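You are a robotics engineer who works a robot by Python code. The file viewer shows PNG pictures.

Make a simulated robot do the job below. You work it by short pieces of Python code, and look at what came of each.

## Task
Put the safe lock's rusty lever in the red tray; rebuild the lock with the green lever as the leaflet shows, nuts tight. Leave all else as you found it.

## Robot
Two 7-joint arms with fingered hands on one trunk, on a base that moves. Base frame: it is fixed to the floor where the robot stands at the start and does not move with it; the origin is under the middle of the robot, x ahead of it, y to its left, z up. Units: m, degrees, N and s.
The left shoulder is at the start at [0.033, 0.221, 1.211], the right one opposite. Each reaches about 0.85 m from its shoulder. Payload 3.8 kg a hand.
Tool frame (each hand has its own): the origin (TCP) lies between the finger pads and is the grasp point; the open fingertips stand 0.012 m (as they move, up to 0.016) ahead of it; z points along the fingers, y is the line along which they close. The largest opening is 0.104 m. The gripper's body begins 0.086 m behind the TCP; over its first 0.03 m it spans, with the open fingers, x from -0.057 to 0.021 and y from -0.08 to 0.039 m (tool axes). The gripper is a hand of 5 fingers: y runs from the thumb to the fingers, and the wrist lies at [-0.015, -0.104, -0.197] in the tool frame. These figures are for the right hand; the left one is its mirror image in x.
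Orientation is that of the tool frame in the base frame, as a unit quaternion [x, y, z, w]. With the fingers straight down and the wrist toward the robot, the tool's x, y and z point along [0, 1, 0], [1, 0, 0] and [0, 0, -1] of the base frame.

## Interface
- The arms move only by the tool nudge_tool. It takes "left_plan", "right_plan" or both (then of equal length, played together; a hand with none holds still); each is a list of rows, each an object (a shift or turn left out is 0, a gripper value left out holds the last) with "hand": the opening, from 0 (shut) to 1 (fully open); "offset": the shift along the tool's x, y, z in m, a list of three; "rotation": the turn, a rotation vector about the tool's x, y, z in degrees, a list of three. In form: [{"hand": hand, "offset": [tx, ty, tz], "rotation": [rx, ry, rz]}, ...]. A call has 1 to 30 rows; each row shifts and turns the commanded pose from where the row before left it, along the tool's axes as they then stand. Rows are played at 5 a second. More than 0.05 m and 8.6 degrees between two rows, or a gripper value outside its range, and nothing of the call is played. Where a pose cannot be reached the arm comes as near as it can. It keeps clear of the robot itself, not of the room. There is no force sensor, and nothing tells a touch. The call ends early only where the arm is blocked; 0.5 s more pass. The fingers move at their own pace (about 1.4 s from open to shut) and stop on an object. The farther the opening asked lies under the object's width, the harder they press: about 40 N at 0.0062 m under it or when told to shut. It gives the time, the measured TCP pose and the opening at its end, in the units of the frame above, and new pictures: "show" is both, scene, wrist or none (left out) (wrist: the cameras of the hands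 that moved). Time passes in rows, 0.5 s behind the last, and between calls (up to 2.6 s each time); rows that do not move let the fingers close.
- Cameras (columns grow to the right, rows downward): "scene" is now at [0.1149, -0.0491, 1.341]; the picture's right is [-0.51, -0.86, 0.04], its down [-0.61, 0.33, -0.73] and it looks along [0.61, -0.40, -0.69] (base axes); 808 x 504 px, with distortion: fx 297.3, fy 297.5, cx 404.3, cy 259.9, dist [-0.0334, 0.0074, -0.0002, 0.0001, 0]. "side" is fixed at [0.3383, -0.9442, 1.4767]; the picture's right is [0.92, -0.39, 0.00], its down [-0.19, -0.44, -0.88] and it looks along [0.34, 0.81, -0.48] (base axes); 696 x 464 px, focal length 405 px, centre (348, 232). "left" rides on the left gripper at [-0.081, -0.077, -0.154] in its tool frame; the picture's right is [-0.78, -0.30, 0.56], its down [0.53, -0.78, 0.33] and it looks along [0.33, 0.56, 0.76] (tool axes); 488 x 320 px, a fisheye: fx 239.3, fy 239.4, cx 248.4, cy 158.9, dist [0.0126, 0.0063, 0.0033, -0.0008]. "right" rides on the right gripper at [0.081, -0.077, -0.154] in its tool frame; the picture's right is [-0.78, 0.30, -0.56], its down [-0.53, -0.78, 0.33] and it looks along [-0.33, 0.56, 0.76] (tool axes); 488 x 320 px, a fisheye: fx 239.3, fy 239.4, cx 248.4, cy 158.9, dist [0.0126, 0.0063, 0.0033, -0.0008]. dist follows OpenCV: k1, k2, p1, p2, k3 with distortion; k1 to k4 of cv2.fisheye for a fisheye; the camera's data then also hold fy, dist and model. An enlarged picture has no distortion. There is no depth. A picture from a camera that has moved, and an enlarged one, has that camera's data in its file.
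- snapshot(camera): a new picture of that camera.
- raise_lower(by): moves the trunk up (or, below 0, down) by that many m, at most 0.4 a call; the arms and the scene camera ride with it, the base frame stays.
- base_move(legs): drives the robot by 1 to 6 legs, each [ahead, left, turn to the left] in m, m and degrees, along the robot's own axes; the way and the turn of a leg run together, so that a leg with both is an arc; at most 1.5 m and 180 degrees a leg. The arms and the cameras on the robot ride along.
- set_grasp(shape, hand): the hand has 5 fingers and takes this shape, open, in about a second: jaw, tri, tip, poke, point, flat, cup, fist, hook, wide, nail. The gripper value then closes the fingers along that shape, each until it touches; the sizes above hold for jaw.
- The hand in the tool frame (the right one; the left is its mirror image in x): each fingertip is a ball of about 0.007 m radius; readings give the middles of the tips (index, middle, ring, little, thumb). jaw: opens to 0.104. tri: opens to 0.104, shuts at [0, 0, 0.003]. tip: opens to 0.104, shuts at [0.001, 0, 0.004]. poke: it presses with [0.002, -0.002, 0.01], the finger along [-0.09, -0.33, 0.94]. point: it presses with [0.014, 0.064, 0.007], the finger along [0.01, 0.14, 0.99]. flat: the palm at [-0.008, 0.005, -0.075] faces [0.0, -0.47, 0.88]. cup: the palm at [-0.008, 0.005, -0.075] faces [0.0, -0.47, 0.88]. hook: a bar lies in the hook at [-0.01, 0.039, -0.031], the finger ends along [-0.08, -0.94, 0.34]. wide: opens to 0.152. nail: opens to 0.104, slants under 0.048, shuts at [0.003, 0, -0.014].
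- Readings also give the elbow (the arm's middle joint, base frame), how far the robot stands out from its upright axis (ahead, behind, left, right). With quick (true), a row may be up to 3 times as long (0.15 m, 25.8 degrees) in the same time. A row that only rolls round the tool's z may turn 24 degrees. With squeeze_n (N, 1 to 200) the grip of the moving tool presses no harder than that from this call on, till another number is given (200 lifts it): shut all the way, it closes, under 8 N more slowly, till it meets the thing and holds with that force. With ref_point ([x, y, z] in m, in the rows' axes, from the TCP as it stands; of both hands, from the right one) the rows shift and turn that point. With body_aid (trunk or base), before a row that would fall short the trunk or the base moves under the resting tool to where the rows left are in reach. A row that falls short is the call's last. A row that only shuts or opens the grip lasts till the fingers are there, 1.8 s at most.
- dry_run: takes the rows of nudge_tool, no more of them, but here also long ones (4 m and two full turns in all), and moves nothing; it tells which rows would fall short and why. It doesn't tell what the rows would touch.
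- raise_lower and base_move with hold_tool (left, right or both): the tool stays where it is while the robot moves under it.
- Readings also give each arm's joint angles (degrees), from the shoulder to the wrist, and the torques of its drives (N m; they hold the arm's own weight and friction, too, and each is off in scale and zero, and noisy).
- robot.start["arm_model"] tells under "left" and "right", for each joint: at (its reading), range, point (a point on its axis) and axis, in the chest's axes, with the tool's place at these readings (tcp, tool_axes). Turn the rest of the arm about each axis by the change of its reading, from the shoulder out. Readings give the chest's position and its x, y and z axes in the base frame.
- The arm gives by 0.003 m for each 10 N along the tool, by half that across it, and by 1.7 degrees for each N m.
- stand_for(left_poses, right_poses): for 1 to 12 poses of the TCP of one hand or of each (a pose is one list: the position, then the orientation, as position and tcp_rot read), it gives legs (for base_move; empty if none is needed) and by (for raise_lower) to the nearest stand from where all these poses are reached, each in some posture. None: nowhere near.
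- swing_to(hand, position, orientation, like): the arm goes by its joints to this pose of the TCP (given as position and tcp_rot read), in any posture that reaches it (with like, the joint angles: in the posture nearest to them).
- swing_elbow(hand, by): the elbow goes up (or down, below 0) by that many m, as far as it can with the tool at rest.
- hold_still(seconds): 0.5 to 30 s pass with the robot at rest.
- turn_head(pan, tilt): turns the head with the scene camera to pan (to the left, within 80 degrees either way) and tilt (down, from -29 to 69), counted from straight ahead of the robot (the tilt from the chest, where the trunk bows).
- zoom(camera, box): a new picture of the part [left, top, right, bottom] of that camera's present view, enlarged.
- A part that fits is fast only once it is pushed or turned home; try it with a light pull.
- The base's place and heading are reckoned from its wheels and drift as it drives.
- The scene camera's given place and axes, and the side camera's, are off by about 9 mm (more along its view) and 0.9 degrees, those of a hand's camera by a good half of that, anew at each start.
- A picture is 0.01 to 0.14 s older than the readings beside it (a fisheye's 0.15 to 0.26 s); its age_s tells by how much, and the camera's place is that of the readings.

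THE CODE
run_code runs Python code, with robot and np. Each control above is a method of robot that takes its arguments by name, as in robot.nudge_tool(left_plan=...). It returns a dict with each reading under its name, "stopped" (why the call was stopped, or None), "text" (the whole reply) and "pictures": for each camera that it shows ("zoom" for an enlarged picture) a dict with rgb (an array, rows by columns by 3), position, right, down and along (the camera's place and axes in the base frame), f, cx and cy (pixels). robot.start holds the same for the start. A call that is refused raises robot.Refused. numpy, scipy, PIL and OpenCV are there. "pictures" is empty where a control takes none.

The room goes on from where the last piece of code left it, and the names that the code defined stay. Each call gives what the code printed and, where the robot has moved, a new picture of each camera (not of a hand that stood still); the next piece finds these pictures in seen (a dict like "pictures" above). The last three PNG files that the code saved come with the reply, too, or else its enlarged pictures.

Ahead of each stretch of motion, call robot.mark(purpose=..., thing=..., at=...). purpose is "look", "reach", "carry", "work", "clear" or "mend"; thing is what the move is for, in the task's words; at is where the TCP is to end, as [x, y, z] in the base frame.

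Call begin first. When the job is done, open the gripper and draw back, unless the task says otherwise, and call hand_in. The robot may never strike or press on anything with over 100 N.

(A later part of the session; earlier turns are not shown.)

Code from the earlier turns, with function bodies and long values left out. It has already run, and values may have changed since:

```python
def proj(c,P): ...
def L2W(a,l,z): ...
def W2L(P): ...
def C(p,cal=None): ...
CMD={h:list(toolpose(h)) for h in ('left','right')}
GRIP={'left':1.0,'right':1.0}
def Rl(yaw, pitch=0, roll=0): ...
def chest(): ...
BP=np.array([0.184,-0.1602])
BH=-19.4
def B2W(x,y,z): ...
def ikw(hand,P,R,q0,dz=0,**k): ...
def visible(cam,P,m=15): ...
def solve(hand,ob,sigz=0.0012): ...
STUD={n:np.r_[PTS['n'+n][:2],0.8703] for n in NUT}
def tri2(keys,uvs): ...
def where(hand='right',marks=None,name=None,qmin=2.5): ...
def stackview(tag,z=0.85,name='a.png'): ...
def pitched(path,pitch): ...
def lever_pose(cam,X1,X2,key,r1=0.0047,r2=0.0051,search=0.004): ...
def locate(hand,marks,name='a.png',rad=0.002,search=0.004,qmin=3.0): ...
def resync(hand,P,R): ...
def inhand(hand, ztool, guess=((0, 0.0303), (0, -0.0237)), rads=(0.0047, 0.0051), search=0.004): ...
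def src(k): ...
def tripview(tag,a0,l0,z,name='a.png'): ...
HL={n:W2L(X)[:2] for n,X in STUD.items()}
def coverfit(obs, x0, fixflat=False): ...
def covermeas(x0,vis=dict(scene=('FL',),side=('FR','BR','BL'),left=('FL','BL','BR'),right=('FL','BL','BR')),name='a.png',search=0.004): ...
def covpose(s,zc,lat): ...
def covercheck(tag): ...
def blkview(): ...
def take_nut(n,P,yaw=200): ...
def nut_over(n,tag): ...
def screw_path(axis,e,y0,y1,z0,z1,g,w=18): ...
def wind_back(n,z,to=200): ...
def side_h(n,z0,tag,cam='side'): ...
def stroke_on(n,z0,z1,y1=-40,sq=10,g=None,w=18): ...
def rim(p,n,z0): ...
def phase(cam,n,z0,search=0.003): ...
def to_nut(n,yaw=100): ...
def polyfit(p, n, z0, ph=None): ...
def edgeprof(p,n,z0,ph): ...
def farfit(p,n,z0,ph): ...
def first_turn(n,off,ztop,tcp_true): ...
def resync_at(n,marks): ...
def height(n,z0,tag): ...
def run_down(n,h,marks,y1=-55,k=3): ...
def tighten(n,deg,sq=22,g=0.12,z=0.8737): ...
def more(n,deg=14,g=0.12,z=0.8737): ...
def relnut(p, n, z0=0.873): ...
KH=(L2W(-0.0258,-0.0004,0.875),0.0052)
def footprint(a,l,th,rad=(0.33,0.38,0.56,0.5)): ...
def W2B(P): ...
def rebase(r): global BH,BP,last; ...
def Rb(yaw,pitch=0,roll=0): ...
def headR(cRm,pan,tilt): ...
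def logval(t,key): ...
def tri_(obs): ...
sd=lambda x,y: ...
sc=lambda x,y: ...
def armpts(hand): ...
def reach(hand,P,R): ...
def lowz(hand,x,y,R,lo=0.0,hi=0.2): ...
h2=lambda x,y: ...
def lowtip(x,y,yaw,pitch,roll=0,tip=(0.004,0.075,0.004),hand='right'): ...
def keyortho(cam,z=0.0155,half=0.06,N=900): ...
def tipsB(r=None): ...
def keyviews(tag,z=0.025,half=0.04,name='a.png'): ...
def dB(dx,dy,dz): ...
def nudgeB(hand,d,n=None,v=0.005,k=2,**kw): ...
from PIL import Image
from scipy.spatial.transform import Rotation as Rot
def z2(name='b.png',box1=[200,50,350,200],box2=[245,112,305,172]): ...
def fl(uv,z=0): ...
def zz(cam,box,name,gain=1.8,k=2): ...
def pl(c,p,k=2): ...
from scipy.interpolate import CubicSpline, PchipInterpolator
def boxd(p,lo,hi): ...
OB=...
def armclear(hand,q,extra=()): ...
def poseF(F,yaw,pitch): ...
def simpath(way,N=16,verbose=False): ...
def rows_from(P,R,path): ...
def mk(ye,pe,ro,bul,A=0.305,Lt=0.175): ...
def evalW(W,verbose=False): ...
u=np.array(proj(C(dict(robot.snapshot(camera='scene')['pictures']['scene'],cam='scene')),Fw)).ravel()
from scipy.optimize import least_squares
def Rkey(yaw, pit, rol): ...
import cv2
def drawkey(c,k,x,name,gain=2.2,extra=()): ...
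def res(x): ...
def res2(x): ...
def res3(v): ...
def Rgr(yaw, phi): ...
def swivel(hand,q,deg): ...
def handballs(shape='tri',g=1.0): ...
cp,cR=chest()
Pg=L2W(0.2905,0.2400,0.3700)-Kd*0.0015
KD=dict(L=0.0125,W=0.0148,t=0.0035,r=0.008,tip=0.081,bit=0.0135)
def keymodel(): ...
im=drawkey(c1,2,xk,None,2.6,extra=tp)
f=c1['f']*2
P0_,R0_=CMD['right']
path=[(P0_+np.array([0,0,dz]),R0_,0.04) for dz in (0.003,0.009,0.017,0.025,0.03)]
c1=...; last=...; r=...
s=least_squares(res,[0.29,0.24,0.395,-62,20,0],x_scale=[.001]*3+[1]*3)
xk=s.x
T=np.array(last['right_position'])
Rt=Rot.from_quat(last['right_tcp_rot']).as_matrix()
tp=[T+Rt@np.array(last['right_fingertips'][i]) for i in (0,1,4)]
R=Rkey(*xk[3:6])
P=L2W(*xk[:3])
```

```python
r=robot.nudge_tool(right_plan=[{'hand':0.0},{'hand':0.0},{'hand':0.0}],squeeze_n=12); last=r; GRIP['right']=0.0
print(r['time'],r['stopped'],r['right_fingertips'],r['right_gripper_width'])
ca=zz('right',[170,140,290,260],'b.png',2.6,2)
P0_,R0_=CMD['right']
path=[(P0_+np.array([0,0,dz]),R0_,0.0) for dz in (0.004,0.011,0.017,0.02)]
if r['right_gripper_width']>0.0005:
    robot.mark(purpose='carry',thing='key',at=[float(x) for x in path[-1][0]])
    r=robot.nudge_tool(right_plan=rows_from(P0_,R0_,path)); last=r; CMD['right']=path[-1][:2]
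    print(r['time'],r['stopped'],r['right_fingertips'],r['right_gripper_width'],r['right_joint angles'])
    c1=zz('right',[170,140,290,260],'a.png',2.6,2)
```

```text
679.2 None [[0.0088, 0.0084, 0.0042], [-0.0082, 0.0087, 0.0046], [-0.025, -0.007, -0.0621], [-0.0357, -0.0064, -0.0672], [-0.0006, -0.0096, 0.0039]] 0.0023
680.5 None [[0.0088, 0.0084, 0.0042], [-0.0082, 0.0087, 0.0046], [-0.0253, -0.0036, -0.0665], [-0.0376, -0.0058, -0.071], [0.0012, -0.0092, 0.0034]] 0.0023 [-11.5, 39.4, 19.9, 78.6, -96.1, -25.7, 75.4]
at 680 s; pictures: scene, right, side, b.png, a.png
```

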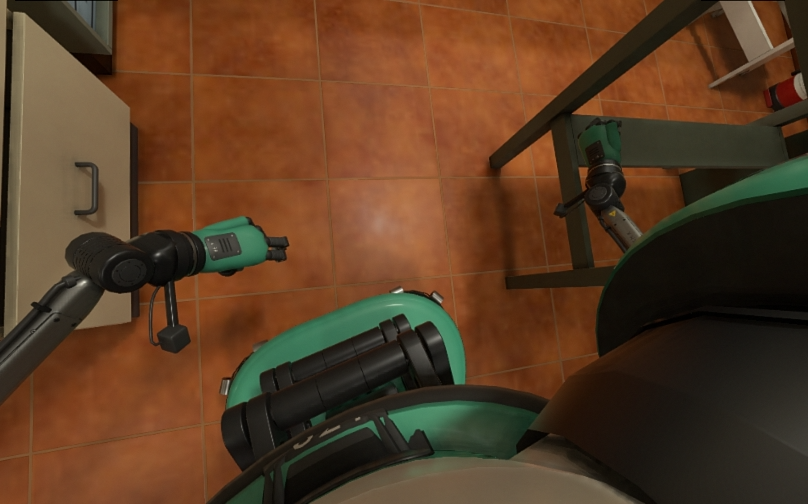

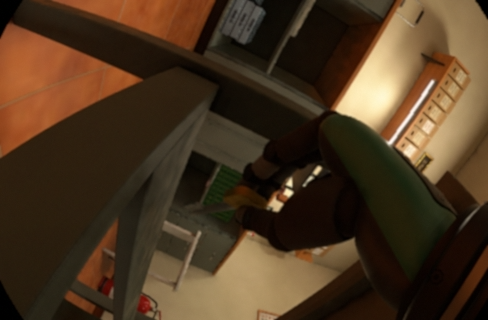

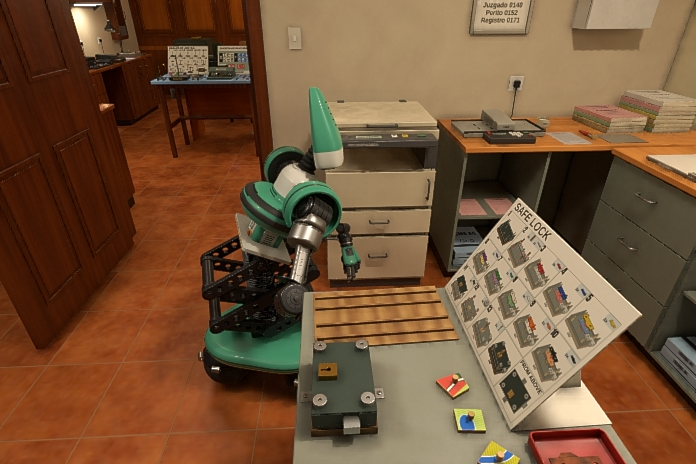

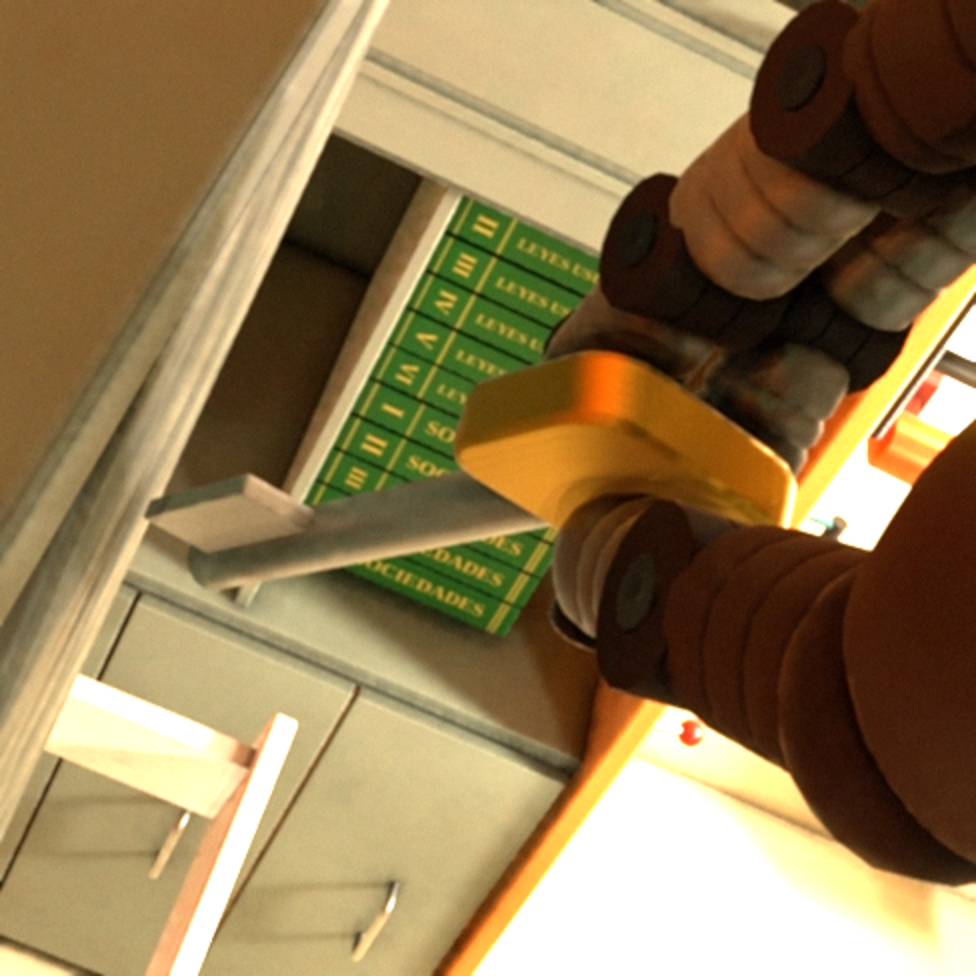

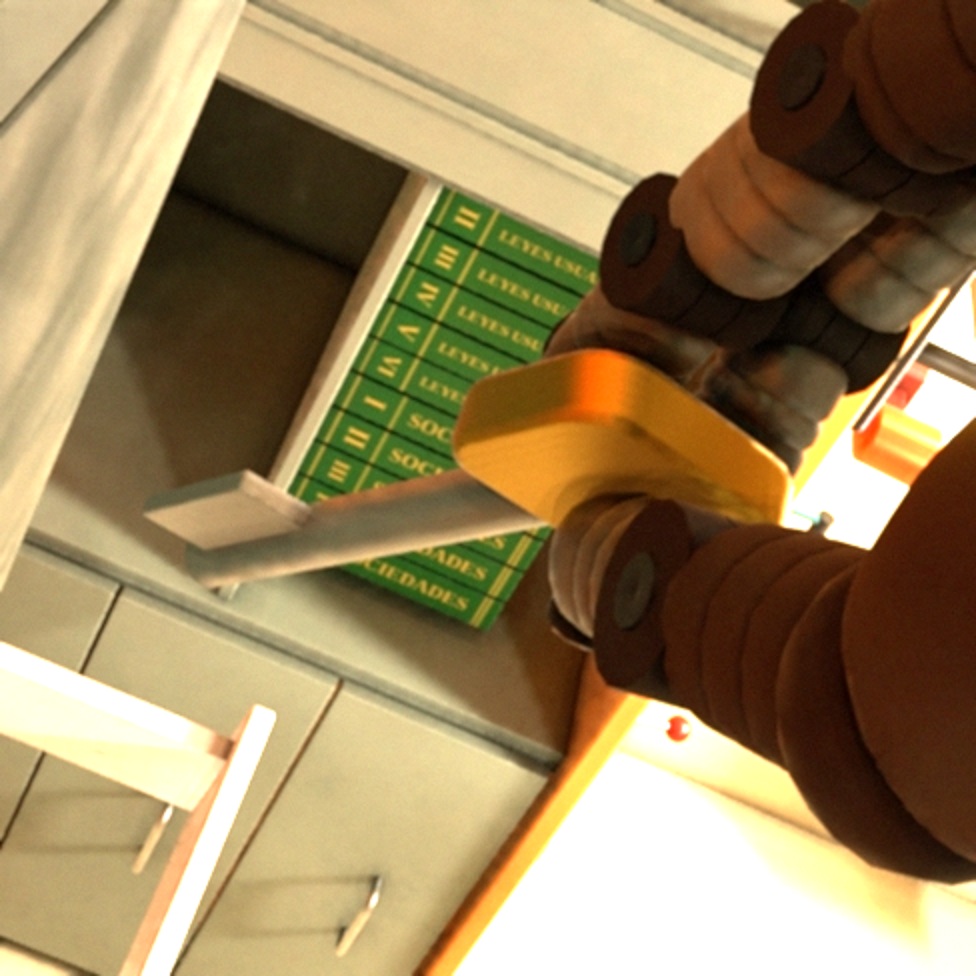

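```python
REF_key=c1['rgb'].copy()
OB.pop('key',None)
OB['panel']=((-0.01,1.25,0.88),(0.5,1.8,0.94)); OB['copier']=((-0.04,1.35,0),(0.6,1.9,1.1))
KT=np.array([0.0034,-0.0005,0.0039])+0.081*np.array([0.145,-0.02,0.989])
def Rkv(yaw,tilt=8.3):   # tool orientation with the key vertical
    R=Rl(yaw); return R@Rot.from_rotvec([0,-np.radians(tilt),0]).as_matrix()
print(np.round(Rkv(28)@np.array([0.145,0,0.989]),3))
def splinepath(P0,R0,pts,R1,g,n,ra=0.0,rb=1.0):
    pts=np.array([P0]+list(pts)); s=np.r_[0,np.cumsum(np.linalg.norm(np.diff(pts,axis=0),axis=1))]
    f=PchipInterpolator(s,pts); rv=Rot.from_matrix(R0.T@R1).as_rotvec(); out=[]
    k=np.arange(1,n+1); w=np.minimum(np.minimum(k/2.5,(n+1-k)/2.5),1); u=np.cumsum(w)/w.sum()
    for t in u:
        tr=np.clip((t-ra)/(rb-ra),0,1); out.append((f(t*s[-1]),R0@Rot.from_rotvec(rv*tr).as_matrix(),g))
    return out
def simq(hand,path,extra=(),q=None,start=None,verbose=True):
    q=np.array(last[hand+'_joint angles']) if q is None else np.array(q); Pp,Rp=start or CMD[hand]; wst=(9,)
    for P,R,_ in path:
        rv=Rot.from_matrix(Rp.T@R).as_rotvec()
        for t in (0.5,1):
            o=ikw(hand,Pp+(P-Pp)*t,Rp@Rot.from_rotvec(rv*t).as_matrix(),q); q=np.array(o[0])
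            b,E,Wr=armclear(hand,q,extra)
            if b[0]<wst[0]: wst=b
        Pp,Rp=P,R
        if verbose: print(np.round(W2L(P),3),np.round(q),round(o[1],4),round(b[0],3),b[1:],np.round(E,3))
    return q,wst
P0_,R0_=CMD['right']
pathA=splinepath(P0_,R0_,[L2W(0.28,0.30,0.445),L2W(0.255,0.45,0.46),L2W(0.22,0.68,0.45)],Rkv(35),0.0,14,0.08,1)
qA,wst=simq('right',pathA,handballs(g=0)+[('keytip',KT,0.014)]); print(wst)
rowsA=rows_from(P0_,R0_,pathA); print(max(np.linalg.norm(r['offset']) for r in rowsA),max(np.linalg.norm(r['rotation']) for r in rowsA))
print(np.round(W2B(pathA[-1][0]),3)); print(armpts('left'))
```

```text
[-0.     0.001 -1.   ]
[0.288 0.254 0.427] [-13.  37.  22.  83. -94. -25.  70.] 0.0 0.029 ('keytip', 'board') [-0.149  0.439  0.688]
[0.283 0.281 0.439] [-15.  32.  26.  91. -86. -21.  58.] 0.0 0.039 ('keytip', 'board') [-0.171  0.453  0.682]
[0.278 0.315 0.448] [-19.  31.  27. 101. -62. -20.  38.] 0.0 0.04 ('keytip', 'board') [-0.187  0.452  0.694]
[0.272 0.35  0.453] [-26.  37.  26. 109. -46. -26.  32.] 0.0 0.038 ('keytip', 'rail') [-0.186  0.428  0.725]
[0.266 0.386 0.457] [-32.  41.  25. 116. -35. -30.  29.] 0.0 0.053 ('keytip', 'rail') [-0.18   0.412  0.748]
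[0.26  0.422 0.459] [-35.  45.  25. 121. -26. -34.  28.] 0.0 0.039 ('elbow', 'top') [-0.171  0.4    0.765]
[0.254 0.458 0.46 ] [-37.  48.  25. 126. -18. -37.  27.] 0.0 0.025 ('elbow', 'top') [-0.16   0.392  0.776]
[0.248 0.493 0.46 ] [-38.  52.  25. 129. -12. -39.  27.] 0.0 0.011 ('elbow', 'top') [-0.147  0.385  0.782]
[0.243 0.529 0.46 ] [-37.  55.  24. 132.  -5. -41.  28.] 0.0 -0.003 ('elbow', 'top') [-0.132  0.381  0.785]
[0.237 0.565 0.459] [-35.  58.  21. 134.   0. -43.  29.] 0.0 -0.016 ('elbow', 'top') [-0.115  0.377  0.785]
[0.232 0.601 0.457] [-31.  61.  18. 135.   5. -44.  32.] 0.0 -0.024 ('elbow', 'top') [-0.096  0.375  0.783]
[0.226 0.637 0.455] [-25.  64.  12. 135.   9. -44.  34.] 0.0 -0.025 ('elbow', 'top') [-0.075  0.375  0.778]
[0.222 0.666 0.452] [-18.  66.   5. 135.  12. -44.  36.] 0.0 -0.022 ('elbow', 'top') [-0.059  0.378  0.772]
[0.22 0.68 0.45] [-14.  67.   1. 135.  14. -44.  37.] 0.0002 -0.02 ('elbow', 'top') [-0.052  0.38   0.767]
(np.float64(-0.024796450006686177), 'elbow', 'top')
0.036713335870040505 5.875181336810357
[ 0.44  -0.279  0.45 ]
[[-0.1906  1.0792  0.8698]
 [-0.2239  1.2747  0.6535]
 [ 0.0432  1.105   0.5628]
 [ 0.053   1.0737  0.5188]
 [ 0.06    1.0024  0.3648]]
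at 680 s; pictures: none, as the robot has not moved
```

```python
cpN,cRN=chest()
def chest_at(f,mode=0):
    # f: 0 now .. 1 start height
    fb=f if mode==0 else min(1,f*2)
    bow=31*(1-fb); Rz=Rot.from_euler('z',BH,degrees=True).as_matrix()
    x=-0.007+(0.123+0.007)*np.sin(np.radians(bow))/np.sin(np.radians(31))
    z=0.889+0.284*f+0.038*(1-(1-np.cos(np.radians(bow)))/(1-np.cos(np.radians(31))))
    return np.array([BP[0],BP[1],0])+Rz@np.array([x,0,z]),Rz@Rot.from_euler('y',bow,degrees=True).as_matrix()
print(chest_at(0)[0],cpN)
_chest=chest
def simraise(hand,q,P,R,extra=(),mode=0,top=1.0):
    global chest
    wst=(9,)
    try:
        for f in np.linspace(0,top,13):
            chest=lambda f=f:chest_at(min(f,1),mode) if f<=1 else (chest_at(1)[0]+[0,0,0.284*(f-1)],chest_at(1)[1])
            o=ikw(hand,P+np.array([0,0,0.284*f]),R,q); q=np.array(o[0]); b,E,Wr=armclear(hand,q,extra)
            if b[0]<wst[0]: wst=b
    finally: chest=_chest
    return np.round(q),round(o[1],4),(round(wst[0],3),)+wst[1:],np.round(E,3)
ex=handballs(g=0)+[('keytip',KT,0.014)]
for ky,ph,end in [(-62,15,(0.27,0.50,0.42)),(-62,15,(0.30,0.55,0.40)),(-40,20,(0.30,0.52,0.42)),(-40,35,(0.30,0.52,0.40)),(-20,25,(0.33,0.58,0.42)),(-75,15,(0.27,0.52,0.42)),(-62,0,(0.30,0.52,0.44))]:
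    pa=splinepath(P0_,R0_,[L2W(0.285,0.31,0.435),L2W(*end)],Rgr(ky,ph),0.0,10,0.1,1)
    q,wst=simq('right',pa,ex,verbose=False)
    print(ky,ph,end,np.round(q),round(wst[0],3),wst[1:]); 
    for m in (0,1): print('     ',simraise('right',q,pa[-1][0],pa[-1][1],ex,m))
print('left',[simraise('left',np.array(last['left_joint angles']),*CMD['left'],mode=m) for m in (0,1)])
```

```text
[0.6699 0.4241 0.889 ] [0.6685 0.422  0.89  ]
-62 15 (0.27, 0.5, 0.42) [ -8.  12.   6. 107. -83. -38.  28.] 0.023 ('keytip', 'board')
      (array([-24.,  69.,  23., 140., -26., -82.,  17.]), np.float64(0.0756), (np.float64(0.09), 'keytip', 'top'), array([-0.122,  0.353,  1.115]))
      (array([-24.,  69.,  23., 140., -26., -82.,  17.]), np.float64(0.0756), (np.float64(0.094), 'keytip', 'top'), array([-0.122,  0.353,  1.115]))
-62 15 (0.3, 0.55, 0.4) [  1.   9.  -0. 100. -86. -41.  25.] 0.024 ('keytip', 'board')
      (array([  8.,  33.,   1., 140., -40., -74., -16.]), np.float64(0.0432), (np.float64(0.141), 'keytip', 'top'), array([-0.084,  0.485,  0.974]))
      (array([  8.,  33.,   1., 140., -40., -74., -16.]), np.float64(0.0432), (np.float64(0.145), 'keytip', 'top'), array([-0.084,  0.485,  0.974]))
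-40 20 (0.3, 0.52, 0.42) [-13.  26.   8. 108. -86. -19.  42.] 0.024 ('keytip', 'board')
      (array([-15.,  28.,  46., 140.,  32., -34., -57.]), np.float64(0.0598), (np.float64(0.077), 'elbow', 'top'), array([-0.186,  0.46 ,  0.967]))
      (array([-15.,  28.,  46., 140.,  32., -34., -57.]), np.float64(0.0598), (np.float64(0.083), 'elbow', 'top'), array([-0.186,  0.46 ,  0.967]))
-40 35 (0.3, 0.52, 0.4) [-15.  44.   4. 110. -50. -23.  32.] 0.024 ('keytip', 'board')
      (array([-26.,  43.,  57., 140.,  46., -44., -40.]), np.float64(0.0414), (np.float64(0.009), 'elbow', 'top'), array([-0.197,  0.395,  1.026]))
      (array([-26.,  43.,  57., 140.,  46., -44., -40.]), np.float64(0.0414), (np.float64(0.015), 'elbow', 'top'), array([-0.197,  0.395,  1.026]))
-20 25 (0.33, 0.58, 0.42) [ -11.   44.    2.  106. -100.  -11.   66.] 0.024 ('keytip', 'board')
      (array([  -4.,   30.,   45.,  140., -119.,   48.,   98.]), np.float64(0.0271), (np.float64(0.057), 'elbow', 'top'), array([-0.139,  0.465,  0.968]))
      (array([  -4.,   30.,   45.,  140., -119.,   48.,   98.]), np.float64(0.0271), (np.float64(0.057), 'elbow', 'top'), array([-0.139,  0.465,  0.968]))
-75 15 (0.27, 0.52, 0.42) [  0.   5.   2. 105. -82. -51.  20.] 0.024 ('keytip', 'board')
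      (array([ 15.,  42.,  -3., 140., -39., -96., -12.]), np.float64(0.0489), (np.float64(0.104), 'keytip', 'top'), array([-0.052,  0.457,  1.01 ]))
      (array([ 15.,  42.,  -3., 140., -39., -96., -12.]), np.float64(0.0489), (np.float64(0.107), 'keytip', 'top'), array([-0.052,  0.457,  1.01 ]))
-62 0 (0.3, 0.52, 0.44) [   0.   11.    1.   98. -102.  -46.   32.] 0.023 ('keytip', 'board')
      (array([  1.,  22.,   9., 140., -55., -56., -22.]), np.float64(0.0406), (np.float64(0.102), 'keytip', 'top'), array([-0.121,  0.522,  0.944]))
      (array([  1.,  22.,   9., 140., -55., -56., -22.]), np.float64(0.0406), (np.float64(0.104), 'keytip', 'top'), array([-0.121,  0.522,  0.944]))
left [(array([ 99.,  66., -74., 140.,  97., -61., -22.]), np.float64(0.0276), (np.float64(0.059), 'fore', 'panel'), array([-0.247,  1.332,  1.243])), (array([ 99.,  66., -74., 140.,  97., -61., -22.]), np.float64(0.0276), (np.float64(0.065), 'fore', 'panel'), array([-0.247,  1.332,  1.243]))]
at 680 s; pictures: none, as the robot has not moved
```

```python
def simraise(hand,q,P,R,extra=(),mode=0,top=1.0):
    global chest,cp,cR
    wst=(9,)
    try:
        for f in np.linspace(0,top,13):
            chest=lambda f=f:chest_at(min(f,1),mode) if f<=1 else (chest_at(1)[0]+[0,0,0.284*(f-1)],chest_at(1)[1])
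            cp,cR=chest()
            o=ikw(hand,P+np.array([0,0,0.284*f]),R,q); q=np.array(o[0]); b,E,Wr=armclear(hand,q,extra)
            if b[0]<wst[0]: wst=b
    finally:
        chest=_chest; cp,cR=chest()
    return np.round(q),round(float(o[1]),4),(round(float(wst[0]),3),)+wst[1:],np.round(E,3)
for ky,ph,end in [(-62,15,(0.27,0.50,0.42)),(-62,30,(0.26,0.50,0.42)),(-62,45,(0.22,0.52,0.42)),(-50,25,(0.26,0.52,0.42)),(-75,40,(0.22,0.52,0.42)),(-75,60,(0.2,0.55,0.40))]:
    pa=splinepath(P0_,R0_,[L2W(0.283,0.31,0.438),L2W(*end)],Rgr(ky,ph),0.0,10,0.15,1)
    q,wst=simq('right',pa,ex,verbose=False)
    print(ky,ph,end,np.round(q),round(wst[0],3),wst[1:]); 
    for m in (0,1): print('     ',simraise('right',q,pa[-1][0],pa[-1][1],ex,m))
print('left',[simraise('left',np.array(last['left_joint angles']),*CMD['left'],mode=m) for m in (0,1)])
```

```text
-62 15 (0.27, 0.5, 0.42) [ -8.  13.   6. 107. -83. -38.  28.] 0.024 ('keytip', 'board')
      (array([-11.,  12.,  -0.,  77., -88., -37.,  32.]), 0.0, (0.12, 'keytip', 'top'), array([-0.194,  0.556,  0.926]))
      (array([-11.,  12.,   0.,  77., -88., -37.,  32.]), 0.0, (0.12, 'keytip', 'top'), array([-0.194,  0.556,  0.925]))
-62 30 (0.26, 0.5, 0.42) [-14.  23.   6. 116. -53. -40.  19.] 0.022 ('keytip', 'board')
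      (array([-16.,  21.,  -2.,  89., -53., -37.,  17.]), 0.0, (0.134, 'elbow', 'top'), array([-0.202,  0.511,  0.94 ]))
      (array([-16.,  21.,  -2.,  89., -53., -37.,  17.]), 0.0, (0.139, 'elbow', 'top'), array([-0.202,  0.511,  0.94 ]))
-62 45 (0.22, 0.52, 0.42) [-24.  32.   8. 126. -33. -42.  22.] 0.022 ('keytip', 'board')
      (array([-23.,  32.,  -6., 101., -28., -42.,  16.]), 0.0, (0.099, 'elbow', 'top'), array([-0.213,  0.456,  0.971]))
      (array([-23.,  32.,  -6., 101., -28., -42.,  16.]), 0.0, (0.1, 'elbow', 'top'), array([-0.213,  0.456,  0.971]))
-50 25 (0.26, 0.52, 0.42) [-17.  22.   7. 115. -68. -28.  27.] 0.022 ('keytip', 'board')
      (array([-19.,  21.,  -2.,  89., -67., -26.,  23.]), 0.0, (0.139, 'elbow', 'top'), array([-0.217,  0.506,  0.944]))
      (array([-19.,  21.,  -2.,  89., -67., -26.,  23.]), 0.0, (0.143, 'elbow', 'top'), array([-0.217,  0.506,  0.944]))
-75 40 (0.22, 0.52, 0.42) [-14.  17.   5. 124. -44. -52.  17.] 0.022 ('keytip', 'board')
      (array([-17.,  16.,  -1.,  97., -44., -50.,  15.]), 0.0, (0.163, 'elbow', 'top'), array([-0.218,  0.532,  0.934]))
      (array([-17.,  16.,  -1.,  97., -44., -50.,  15.]), 0.0, (0.167, 'keytip', 'top'), array([-0.218,  0.532,  0.934]))
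-75 60 (0.2, 0.55, 0.4) [-20.  28.   7. 127. -20. -49.  24.] 0.022 ('keytip', 'board')
      (array([-21.,  27.,  -4., 102., -18., -50.,  20.]), 0.0, (0.116, 'elbow', 'top'), array([-0.213,  0.481,  0.956]))
      (array([-21.,  27.,  -4., 102., -18., -50.,  20.]), 0.0, (0.119, 'elbow', 'top'), array([-0.213,  0.481,  0.956]))
left [(array([ 23.,  33., -58.,  81.,  75., -50., -68.]), 0.0, (0.08, 'fore', 'panel'), array([-0.238,  1.212,  0.979])), (array([ 23.,  33., -58.,  81.,  75., -50., -68.]), 0.0, (0.08, 'fore', 'panel'), array([-0.238,  1.212,  0.979]))]
at 680 s; pictures: none, as the robot has not moved
```

```python
pathA=splinepath(P0_,R0_,[L2W(0.283,0.31,0.440),L2W(0.235,0.52,0.42)],Rgr(-70,40),0.0,10,0.15,1)
qA,wst=simq('right',pathA,ex,verbose=False); print(np.round(qA),wst,simraise('right',qA,pathA[-1][0],pathA[-1][1],ex))
rowsA=rows_from(P0_,R0_,pathA); print(max(np.linalg.norm(r['offset']) for r in rowsA),max(np.linalg.norm(r['rotation']) for r in rowsA))
d=robot.dry_run(right_plan=rowsA); print(d['text'][:60])
if d['text'].startswith('every row'):
    robot.mark(purpose='carry',thing='key',at=[float(x) for x in pathA[-1][0]+np.array([0,0,0.284])])
    r=robot.nudge_tool(right_plan=rowsA); last=r; CMD['right']=pathA[-1][:2]
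    print(r['time'],r['stopped'],r['right_fingertips'],r['right_gripper_width'],r['right_joint angles'])
    if r['stopped'] is None and r['right_gripper_width']>0.0005:
        r=robot.raise_lower(by=0.284); rebase(r); cp,cR=chest()
        print(r['text'])
c1=zz('right',[170,140,290,260],'a.png',2.0,2)
```

```text
[-15.  22.   5. 123. -41. -49.  17.] (np.float64(0.022274299812665724), 'keytip', 'board') (array([-17.,  21.,  -4.,  96., -40., -47.,  15.]), 0.0, (0.137, 'elbow', 'top'), array([-0.207,  0.511,  0.941]))
0.03501380050901449 3.6735844211952533
every row is in reach
right fingertips at the last pose, as 
682.9 None [[0.0088, 0.0084, 0.0042], [-0.0082, 0.0087, 0.0046], [-0.0253, -0.0036, -0.0665], [-0.0376, -0.0058, -0.071], [0.0012, -0.0092, 0.0034]] 0.0023 [-14.6, 22.6, 5.0, 122.7, -40.4, -49.2, 17.1]
t 686.8 robot [-0.28   0.825] heading 16.1 stopped None trunk [-0.284, 0.173]
   left [0.375 0.075 0.648] [23.2, 31.8, -51.9, 81.8, 71.6, -52.8, -68.9] elbow [0.137 0.352 0.967]
   right [ 0.411 -0.436  0.704] [-12.3, 7.6, 6.6, 96.3, -43.0, -39.5, 2.1] elbow [-0.018 -0.267  0.924]
time: 686.8
left_position: [0.926, 0.4837, 0.6477]
left_tcp_rot: [1.0, -0.027, 0.005, -0.004]
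left_gripper_width: 0.0516
left_shape: tri
left_fingertips: [[-0.0087, 0.0327, 0.0041], [0.0084, 0.0329, 0.004], [0.0251, -0.007, -0.0554], [0.0358, -0.0075, -0.0619], [0.0, -0.0334, 0.0029]]
left_joint angles: [23.2, 31.8, -51.9, 81.8, 71.6, -52.8, -68.9]
left_joint torques: [8.2, 1.78, 6.54, 5.51, 0.66, 0.11, 0.04]
left_elbow: [0.7043, 0.7749, 0.9668]
right_position: [0.9316, -0.028, 0.7037]
right_tcp_rot: [0.639, 0.643, -0.298, 0.299]
right_gripper_width: 0.0033
right_shape: tri
right_fingertips: [[0.0069, 0.0077, 0.0044], [-0.0082, 0.0087, 0.0046], [-0.0253, -0.0036, -0.0665], [-0.0376, -0.0058, -0.071], [0.0012, -0.0092, 0.0034]]
right_joint angles: [-12.3, 7.6, 6.6, 96.3, -43.0, -39.5, 2.1]
right_joint torques: [2.68, 4.08, 1.33, 5.75, -0.61, 0.56, 0.14]
right_elbow: [0.5135, 0.1661, 0.9238]
trunk travel left (down, up): [-0.284, 0.173]
robot x, y, heading: [0.5471, 0.4314, -3.4]
stands out: [0.456, 0.33, 0.435, 0.454]
chest position: [0.5441, 0.43, 1.2126]
chest axes: [[0.995, -0.06, -0.0798], [0.0602, 0.9982, 0.0], [0.0796, -0.0048, 0.9968]]
head pan, tilt: [-25.1, 55.1]
at 687 s; pictures: scene, right, left, side, a.png
```

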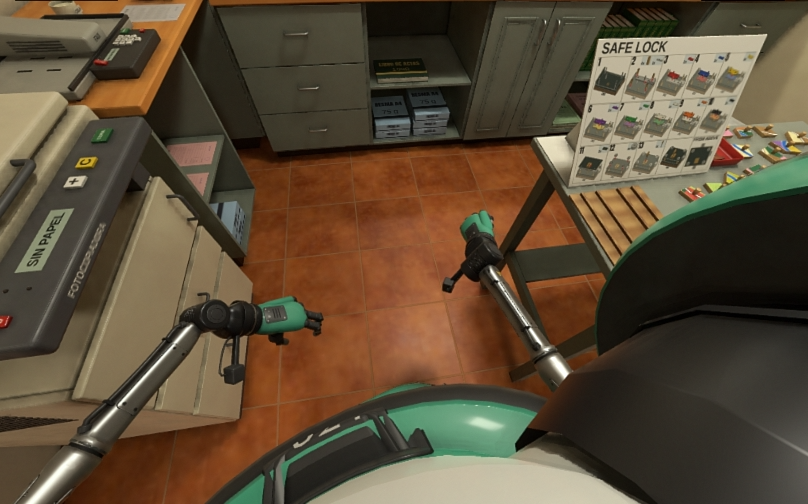

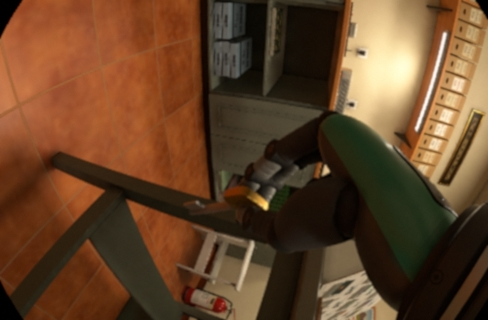

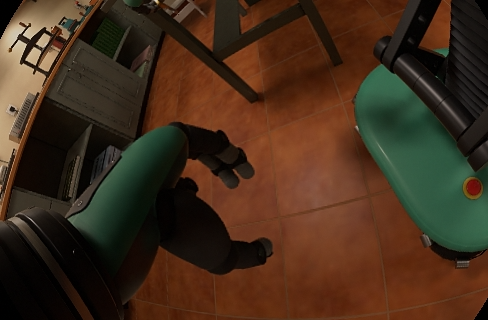

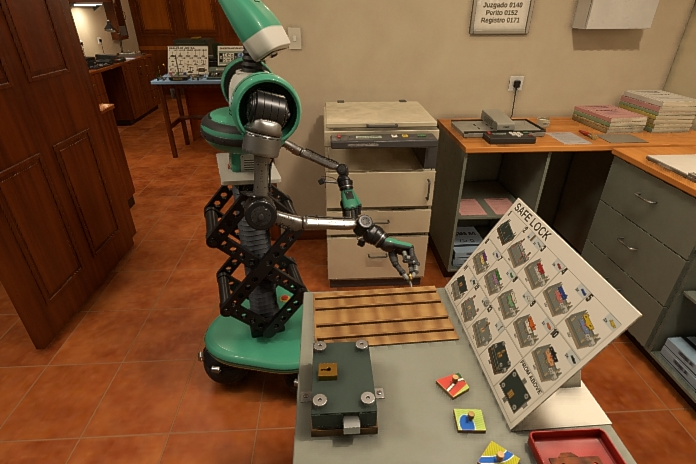

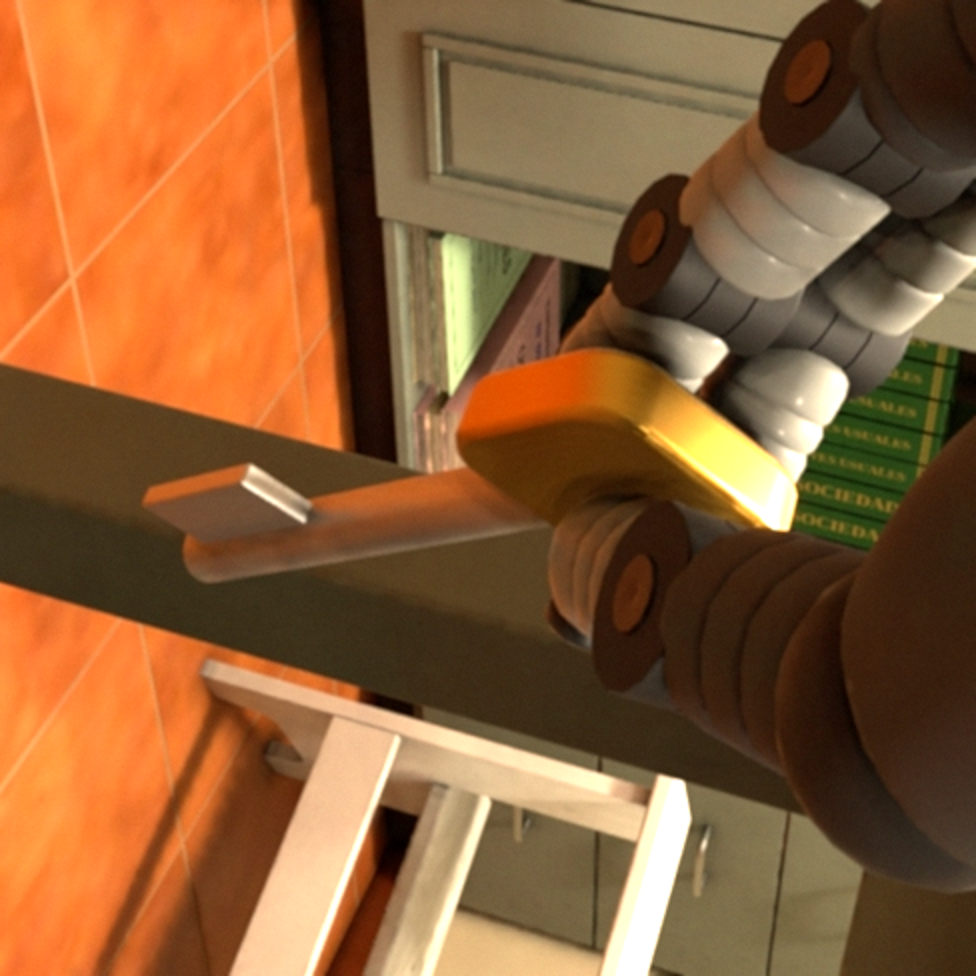

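```python
def Rkb(yawB,tilt=8.3): return Rb(yawB)@Rot.from_rotvec([0,-np.radians(tilt),0]).as_matrix()
P0_,R0_=CMD['right']; print(np.round(W2B(P0_),3))
for (a0,l0,h) in [(-0.424,0.147,0),(-0.44,0.22,0),(-0.45,0.147,8),(-0.46,0.10,16),(-0.48,0.147,0)]:
    d=np.array([-0.0258-a0,-l0]); c,s_=np.cos(np.radians(h)),np.sin(np.radians(h)); xb,yb=c*d[0]+s_*d[1],-s_*d[0]+c*d[1]
    Pend=B2W(xb,yb,1.0); Rend=Rkb(90-h)
    pc=splinepath(P0_,R0_,[B2W(0.45,-0.33,0.85),Pend],Rend,0.0,16)
    q,wst=simq('right',pc,ex,verbose=False); E=armclear('right',q)[1]
    q2=np.array(ikw('right',Pend-[0,0,0.095],Rend,q)[0])
    print((a0,l0,h),round(xb,3),round(yb,3),np.round(q),np.round(q2),np.round(W2B(L2W(*E)),3),round(wst[0],3),wst[1:],round(max(np.linalg.norm(r['rotation']) for r in rows_from(P0_,R0_,pc)),1))
PL,RL=CMD['left']
for end,yw,pt in [((0.18,0.28,0.58),-90,0),((0.17,0.30,0.55),-70,-15),((0.15,0.30,0.52),-80,-20)]:
    pl_=splinepath(PL,RL,[B2W(*end)],Rb(yw,pt),0.5,16)
    q,wst=simq('left',pl_,verbose=False); E=armclear('left',q)[1]
    d=robot.dry_run(left_plan=rows_from(PL,RL,pl_))
    print(end,np.round(q),np.round(W2B(L2W(*E)),3),round(wst[0],3),wst[1:],d['text'][:150])
```

```text
[ 0.411 -0.436  0.704]
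(-0.424, 0.147, 0) 0.398 -0.147 [  28.   35.  -11.  123.   77. -100.  -46.] [ 16.  35. -13. 119.  69. -90. -57.] [ 0.159 -0.386  0.999] 0.139 ('elbow', 'top') 6.5
(-0.44, 0.22, 0) 0.414 -0.22 [ 26.  46.  -6. 116.  87. -97. -55.] [ 14.  44.  -7. 113.  79. -88. -65.] [ 0.138 -0.431  1.03 ] 0.141 ('elbow', 'top') 6.5
(-0.45, 0.147, 8) 0.4 -0.205 [ 21.  42.  -1. 124.  79. -98. -46.] [  8.  39.  -3. 120.  71. -88. -56.] [ 0.126 -0.416  1.008] 0.139 ('elbow', 'top') 6.0
(-0.46, 0.1, 16) 0.39 -0.216 [ 15.  39.   5. 128.  75. -99. -40.] [  2.  36.   3. 125.  66. -88. -52.] [ 0.107 -0.409  0.994] 0.138 ('elbow', 'top') 5.6
(-0.48, 0.147, 0) 0.454 -0.147 [  37.   32.  -16.  110.   74. -100.  -51.] [ 26.  32. -18. 107.  69. -90. -60.] [ 0.196 -0.369  1.011] 0.139 ('elbow', 'top') 6.5
(0.18, 0.28, 0.58) [ -12.   58.  -40.   88.  103.  -38. -111.] [0.012 0.458 1.041] 0.066 ('wrist', 'panel') every row is in reach
left fingertips at the last pose, as now bent (base frame): [[0.733, 0.668, 0.576], [0.751, 0.667, 0.576], [0.769, 0.706, 0.634]
(0.17, 0.3, 0.55) [-10.  59. -49.  90.  65. -22. -57.] [0.013 0.457 1.039] 0.079 ('fore', 'panel') every row is in reach
left fingertips at the last pose, as now bent (base frame): [[0.735, 0.689, 0.537], [0.752, 0.694, 0.537], [0.761, 0.721, 0.605]
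(0.15, 0.3, 0.52) [ -7.  54. -53.  85.  56. -26. -59.] [0.017 0.441 1.017] 0.081 ('fore', 'panel') every row is in reach
left fingertips at the last pose, as now bent (base frame): [[0.709, 0.691, 0.504], [0.727, 0.693, 0.504], [0.741, 0.713, 0.573]
at 687 s; pictures: scene, side
```

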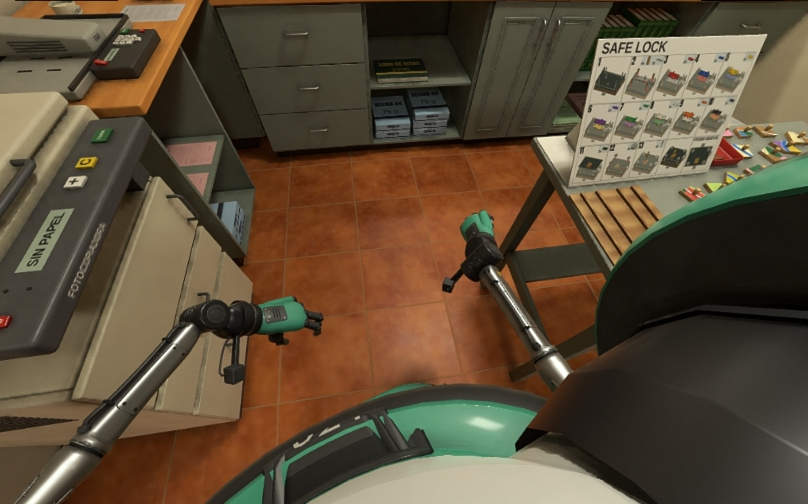

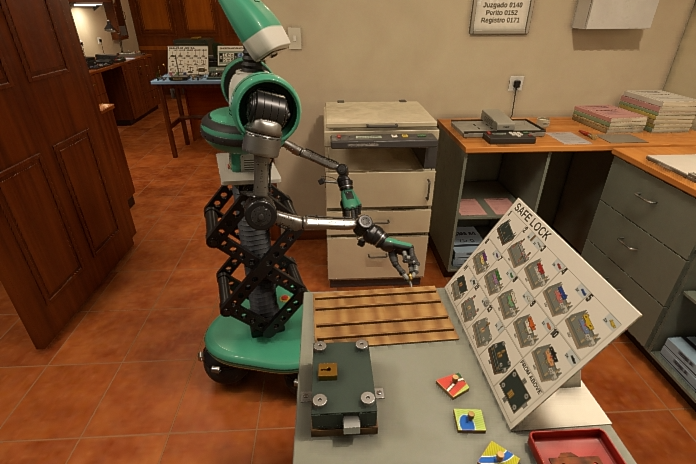

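```python
Pend=B2W(0.414,-0.22,1.0); Rend=Rkb(90)
pc=splinepath(P0_,R0_,[B2W(0.45,-0.35,0.85),Pend],Rend,0.0,16)
pl_=splinepath(PL,RL,[B2W(0.15,0.30,0.52)],Rb(-80,-20),0.5,16)
rr_,rl_=rows_from(P0_,R0_,pc),rows_from(PL,RL,pl_)
d=robot.dry_run(left_plan=rl_,right_plan=rr_); print(d['text'][:120])
if d['text'].startswith('every row'):
    robot.mark(purpose='carry',thing='key',at=[float(x) for x in L2W(-0.026,0,1.0)])
    r=robot.nudge_tool(left_plan=rl_,right_plan=rr_); last=r; CMD['right']=pc[-1][:2]; CMD['left']=pl_[-1][:2]; cp,cR=chest()
    print(r['time'],r['stopped'],r['right_fingertips'],r['right_gripper_width'],r['right_joint angles'],r['left_joint angles'],r['stands out'])
    print(np.round(W2B(np.array(r['right_position'])),3),np.round(W2B(np.array(r['right_elbow'])),3),np.round(W2B(np.array(r['left_position'])),3),np.round(W2B(np.array(r['left_elbow'])),3))
    ok=r['stopped'] is None and r['right_gripper_width']>0.0005 and r['right_position'][2]>0.99 and W2B(np.array(r['left_position']))[0]<0.18
    if ok:
        dd=np.array([-0.17,-0.205]); c,s_=np.cos(np.radians(8)),np.sin(np.radians(8))
        r=robot.base_move(legs=[[float(c*dd[0]+s_*dd[1]),float(-s_*dd[0]+c*dd[1]),-16.1],[0.01,-0.40,0]]); rebase(r); cp,cR=chest()
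        print(r['right_fingertips'],r['right_gripper_width'],W2L(np.array(r['right_position'])))
c1=zz('right',[170,140,290,260],'a.png',1.5,2)
```

```text
every row is in reach
left fingertips at the last pose, as now bent (base frame): [[0.709, 0.691, 0.504], [0.727, 0.693,
691.0 None [[0.0091, 0.0079, 0.0038], [-0.0082, 0.0087, 0.0046], [-0.0253, -0.0036, -0.0665], [-0.0376, -0.0058, -0.071], [0.0012, -0.0092, 0.0034]] 0.0027 [25.9, 50.8, -8.0, 117.1, 89.7, -92.9, -54.9] [-7.2, 54.1, -52.7, 85.5, 56.4, -25.5, -59.4] [0.457, 0.33, 0.519, 0.524]
[ 0.412 -0.221  1.   ] [ 0.132 -0.446  1.043] [0.15  0.301 0.522] [0.017 0.444 1.023]
t 696.1 robot [-0.431  0.229] heading -0.3 stopped None trunk [-0.284, 0.173]
   left [0.147 0.298 0.523] [-7.1, 54.0, -52.7, 85.5, 56.4, -25.5, -59.3] elbow [0.013 0.442 1.02 ]
   right [ 0.406 -0.224  0.999] [25.8, 50.8, -7.9, 117.3, 89.7, -92.9, -54.9] elbow [ 0.126 -0.452  1.044]
[[0.0096, 0.0093, 0.004], [-0.0082, 0.0087, 0.0046], [-0.0253, -0.0036, -0.0665], [-0.0376, -0.0058, -0.071], [0.0012, -0.0092, 0.0034]] 0.0018 [-0.0267  0.0036  0.9991]
at 696 s; pictures: scene, right, left, side, a.png
```

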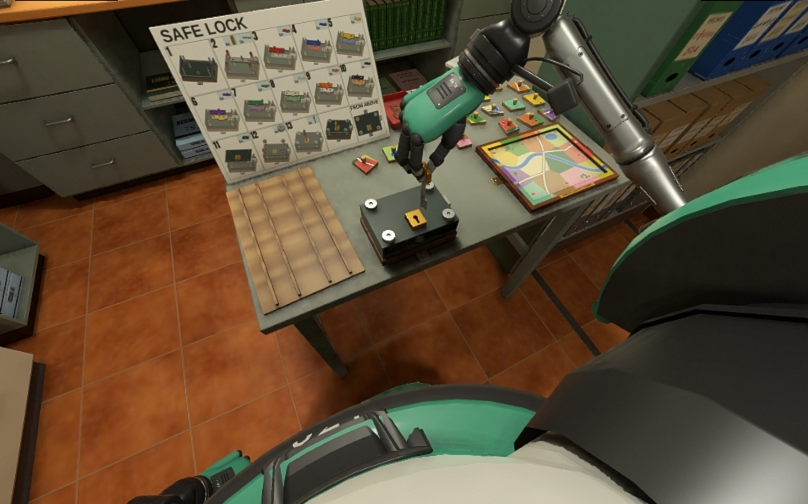

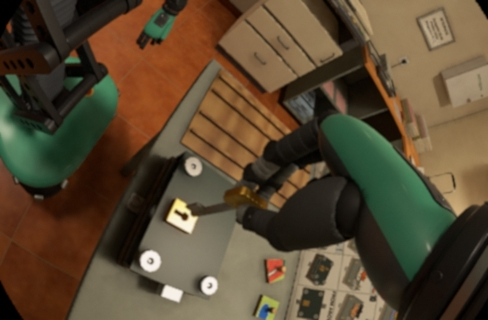

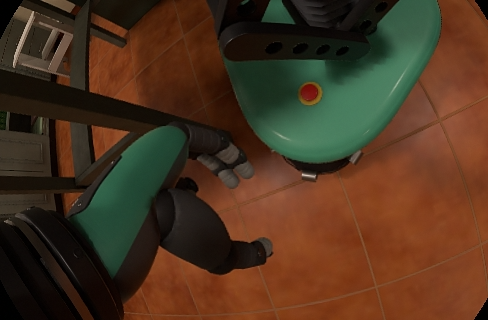

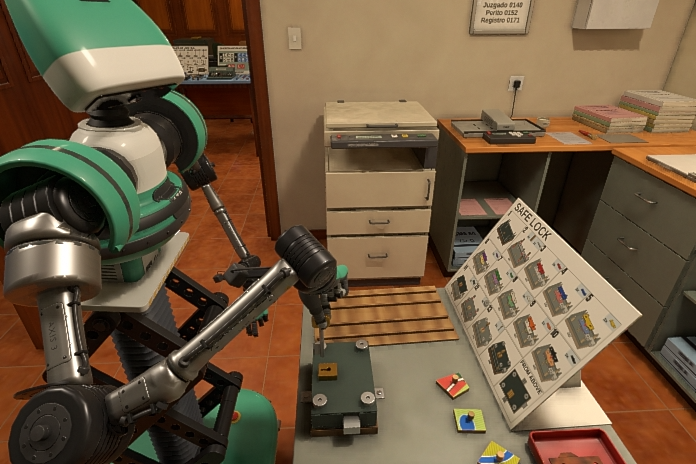

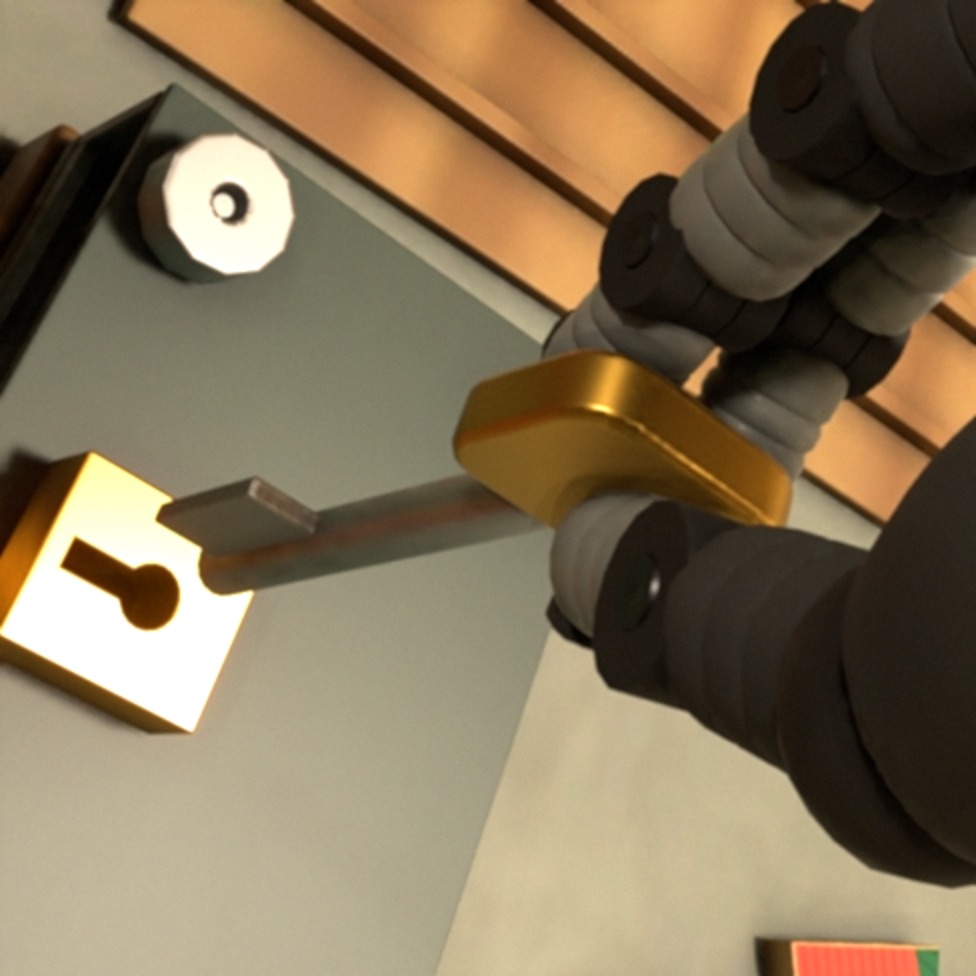

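```python
print(HL, KH, STUD if len(str(STUD))<400 else '')
def zc(cam,P,half,name,gain=1.3,k=1.5):
    c=C(dict(robot.snapshot(camera=cam)['pictures'][cam],cam=cam)); uv=np.array(proj(c,P)).ravel()
    dist=np.linalg.norm(P-np.array(c['position'])); h=half/dist*c['f']
    return zz(cam,[float(uv[0]-h),float(uv[1]-h),float(uv[0]+h),float(uv[1]+h)],name,gain,k)
Pm=L2W(-0.026,0,0.925)
cs=zc('scene',Pm,0.085,'a.png',1.4,2); cd=zc('side',Pm,0.075,'b.png',1.4,2)
cr=zz('right',[155,180,225,250],'c.png',0.9,2)
for c in (cs,cd,cr): print(c['rgb'].shape,np.round(np.array(proj(c,L2W(-0.0258,-0.0004,0.875))).ravel()*2,1))
```

```text
{'FL': array([-0.042 ,  0.0639]), 'BL': array([0.042 , 0.0639]), 'BR': array([ 0.0419, -0.0639]), 'FR': array([-0.0419, -0.0639])} (array([ 0.5105, -0.4319,  0.875 ]), 0.0052) {'FL': array([ 0.5168, -0.3659,  0.8703]), 'BL': array([ 0.5959, -0.3939,  0.8703]), 'BR': array([ 0.5531, -0.5144,  0.8703]), 'FR': array([ 0.4741, -0.4863,  0.8703])}
(507, 808, 3) [783.9 698.8]
(464, 696, 3) [704.7 692.4]
(488, 488, 3) [384.9 479.6]
at 696 s; pictures: a.png, b.png, c.png
```

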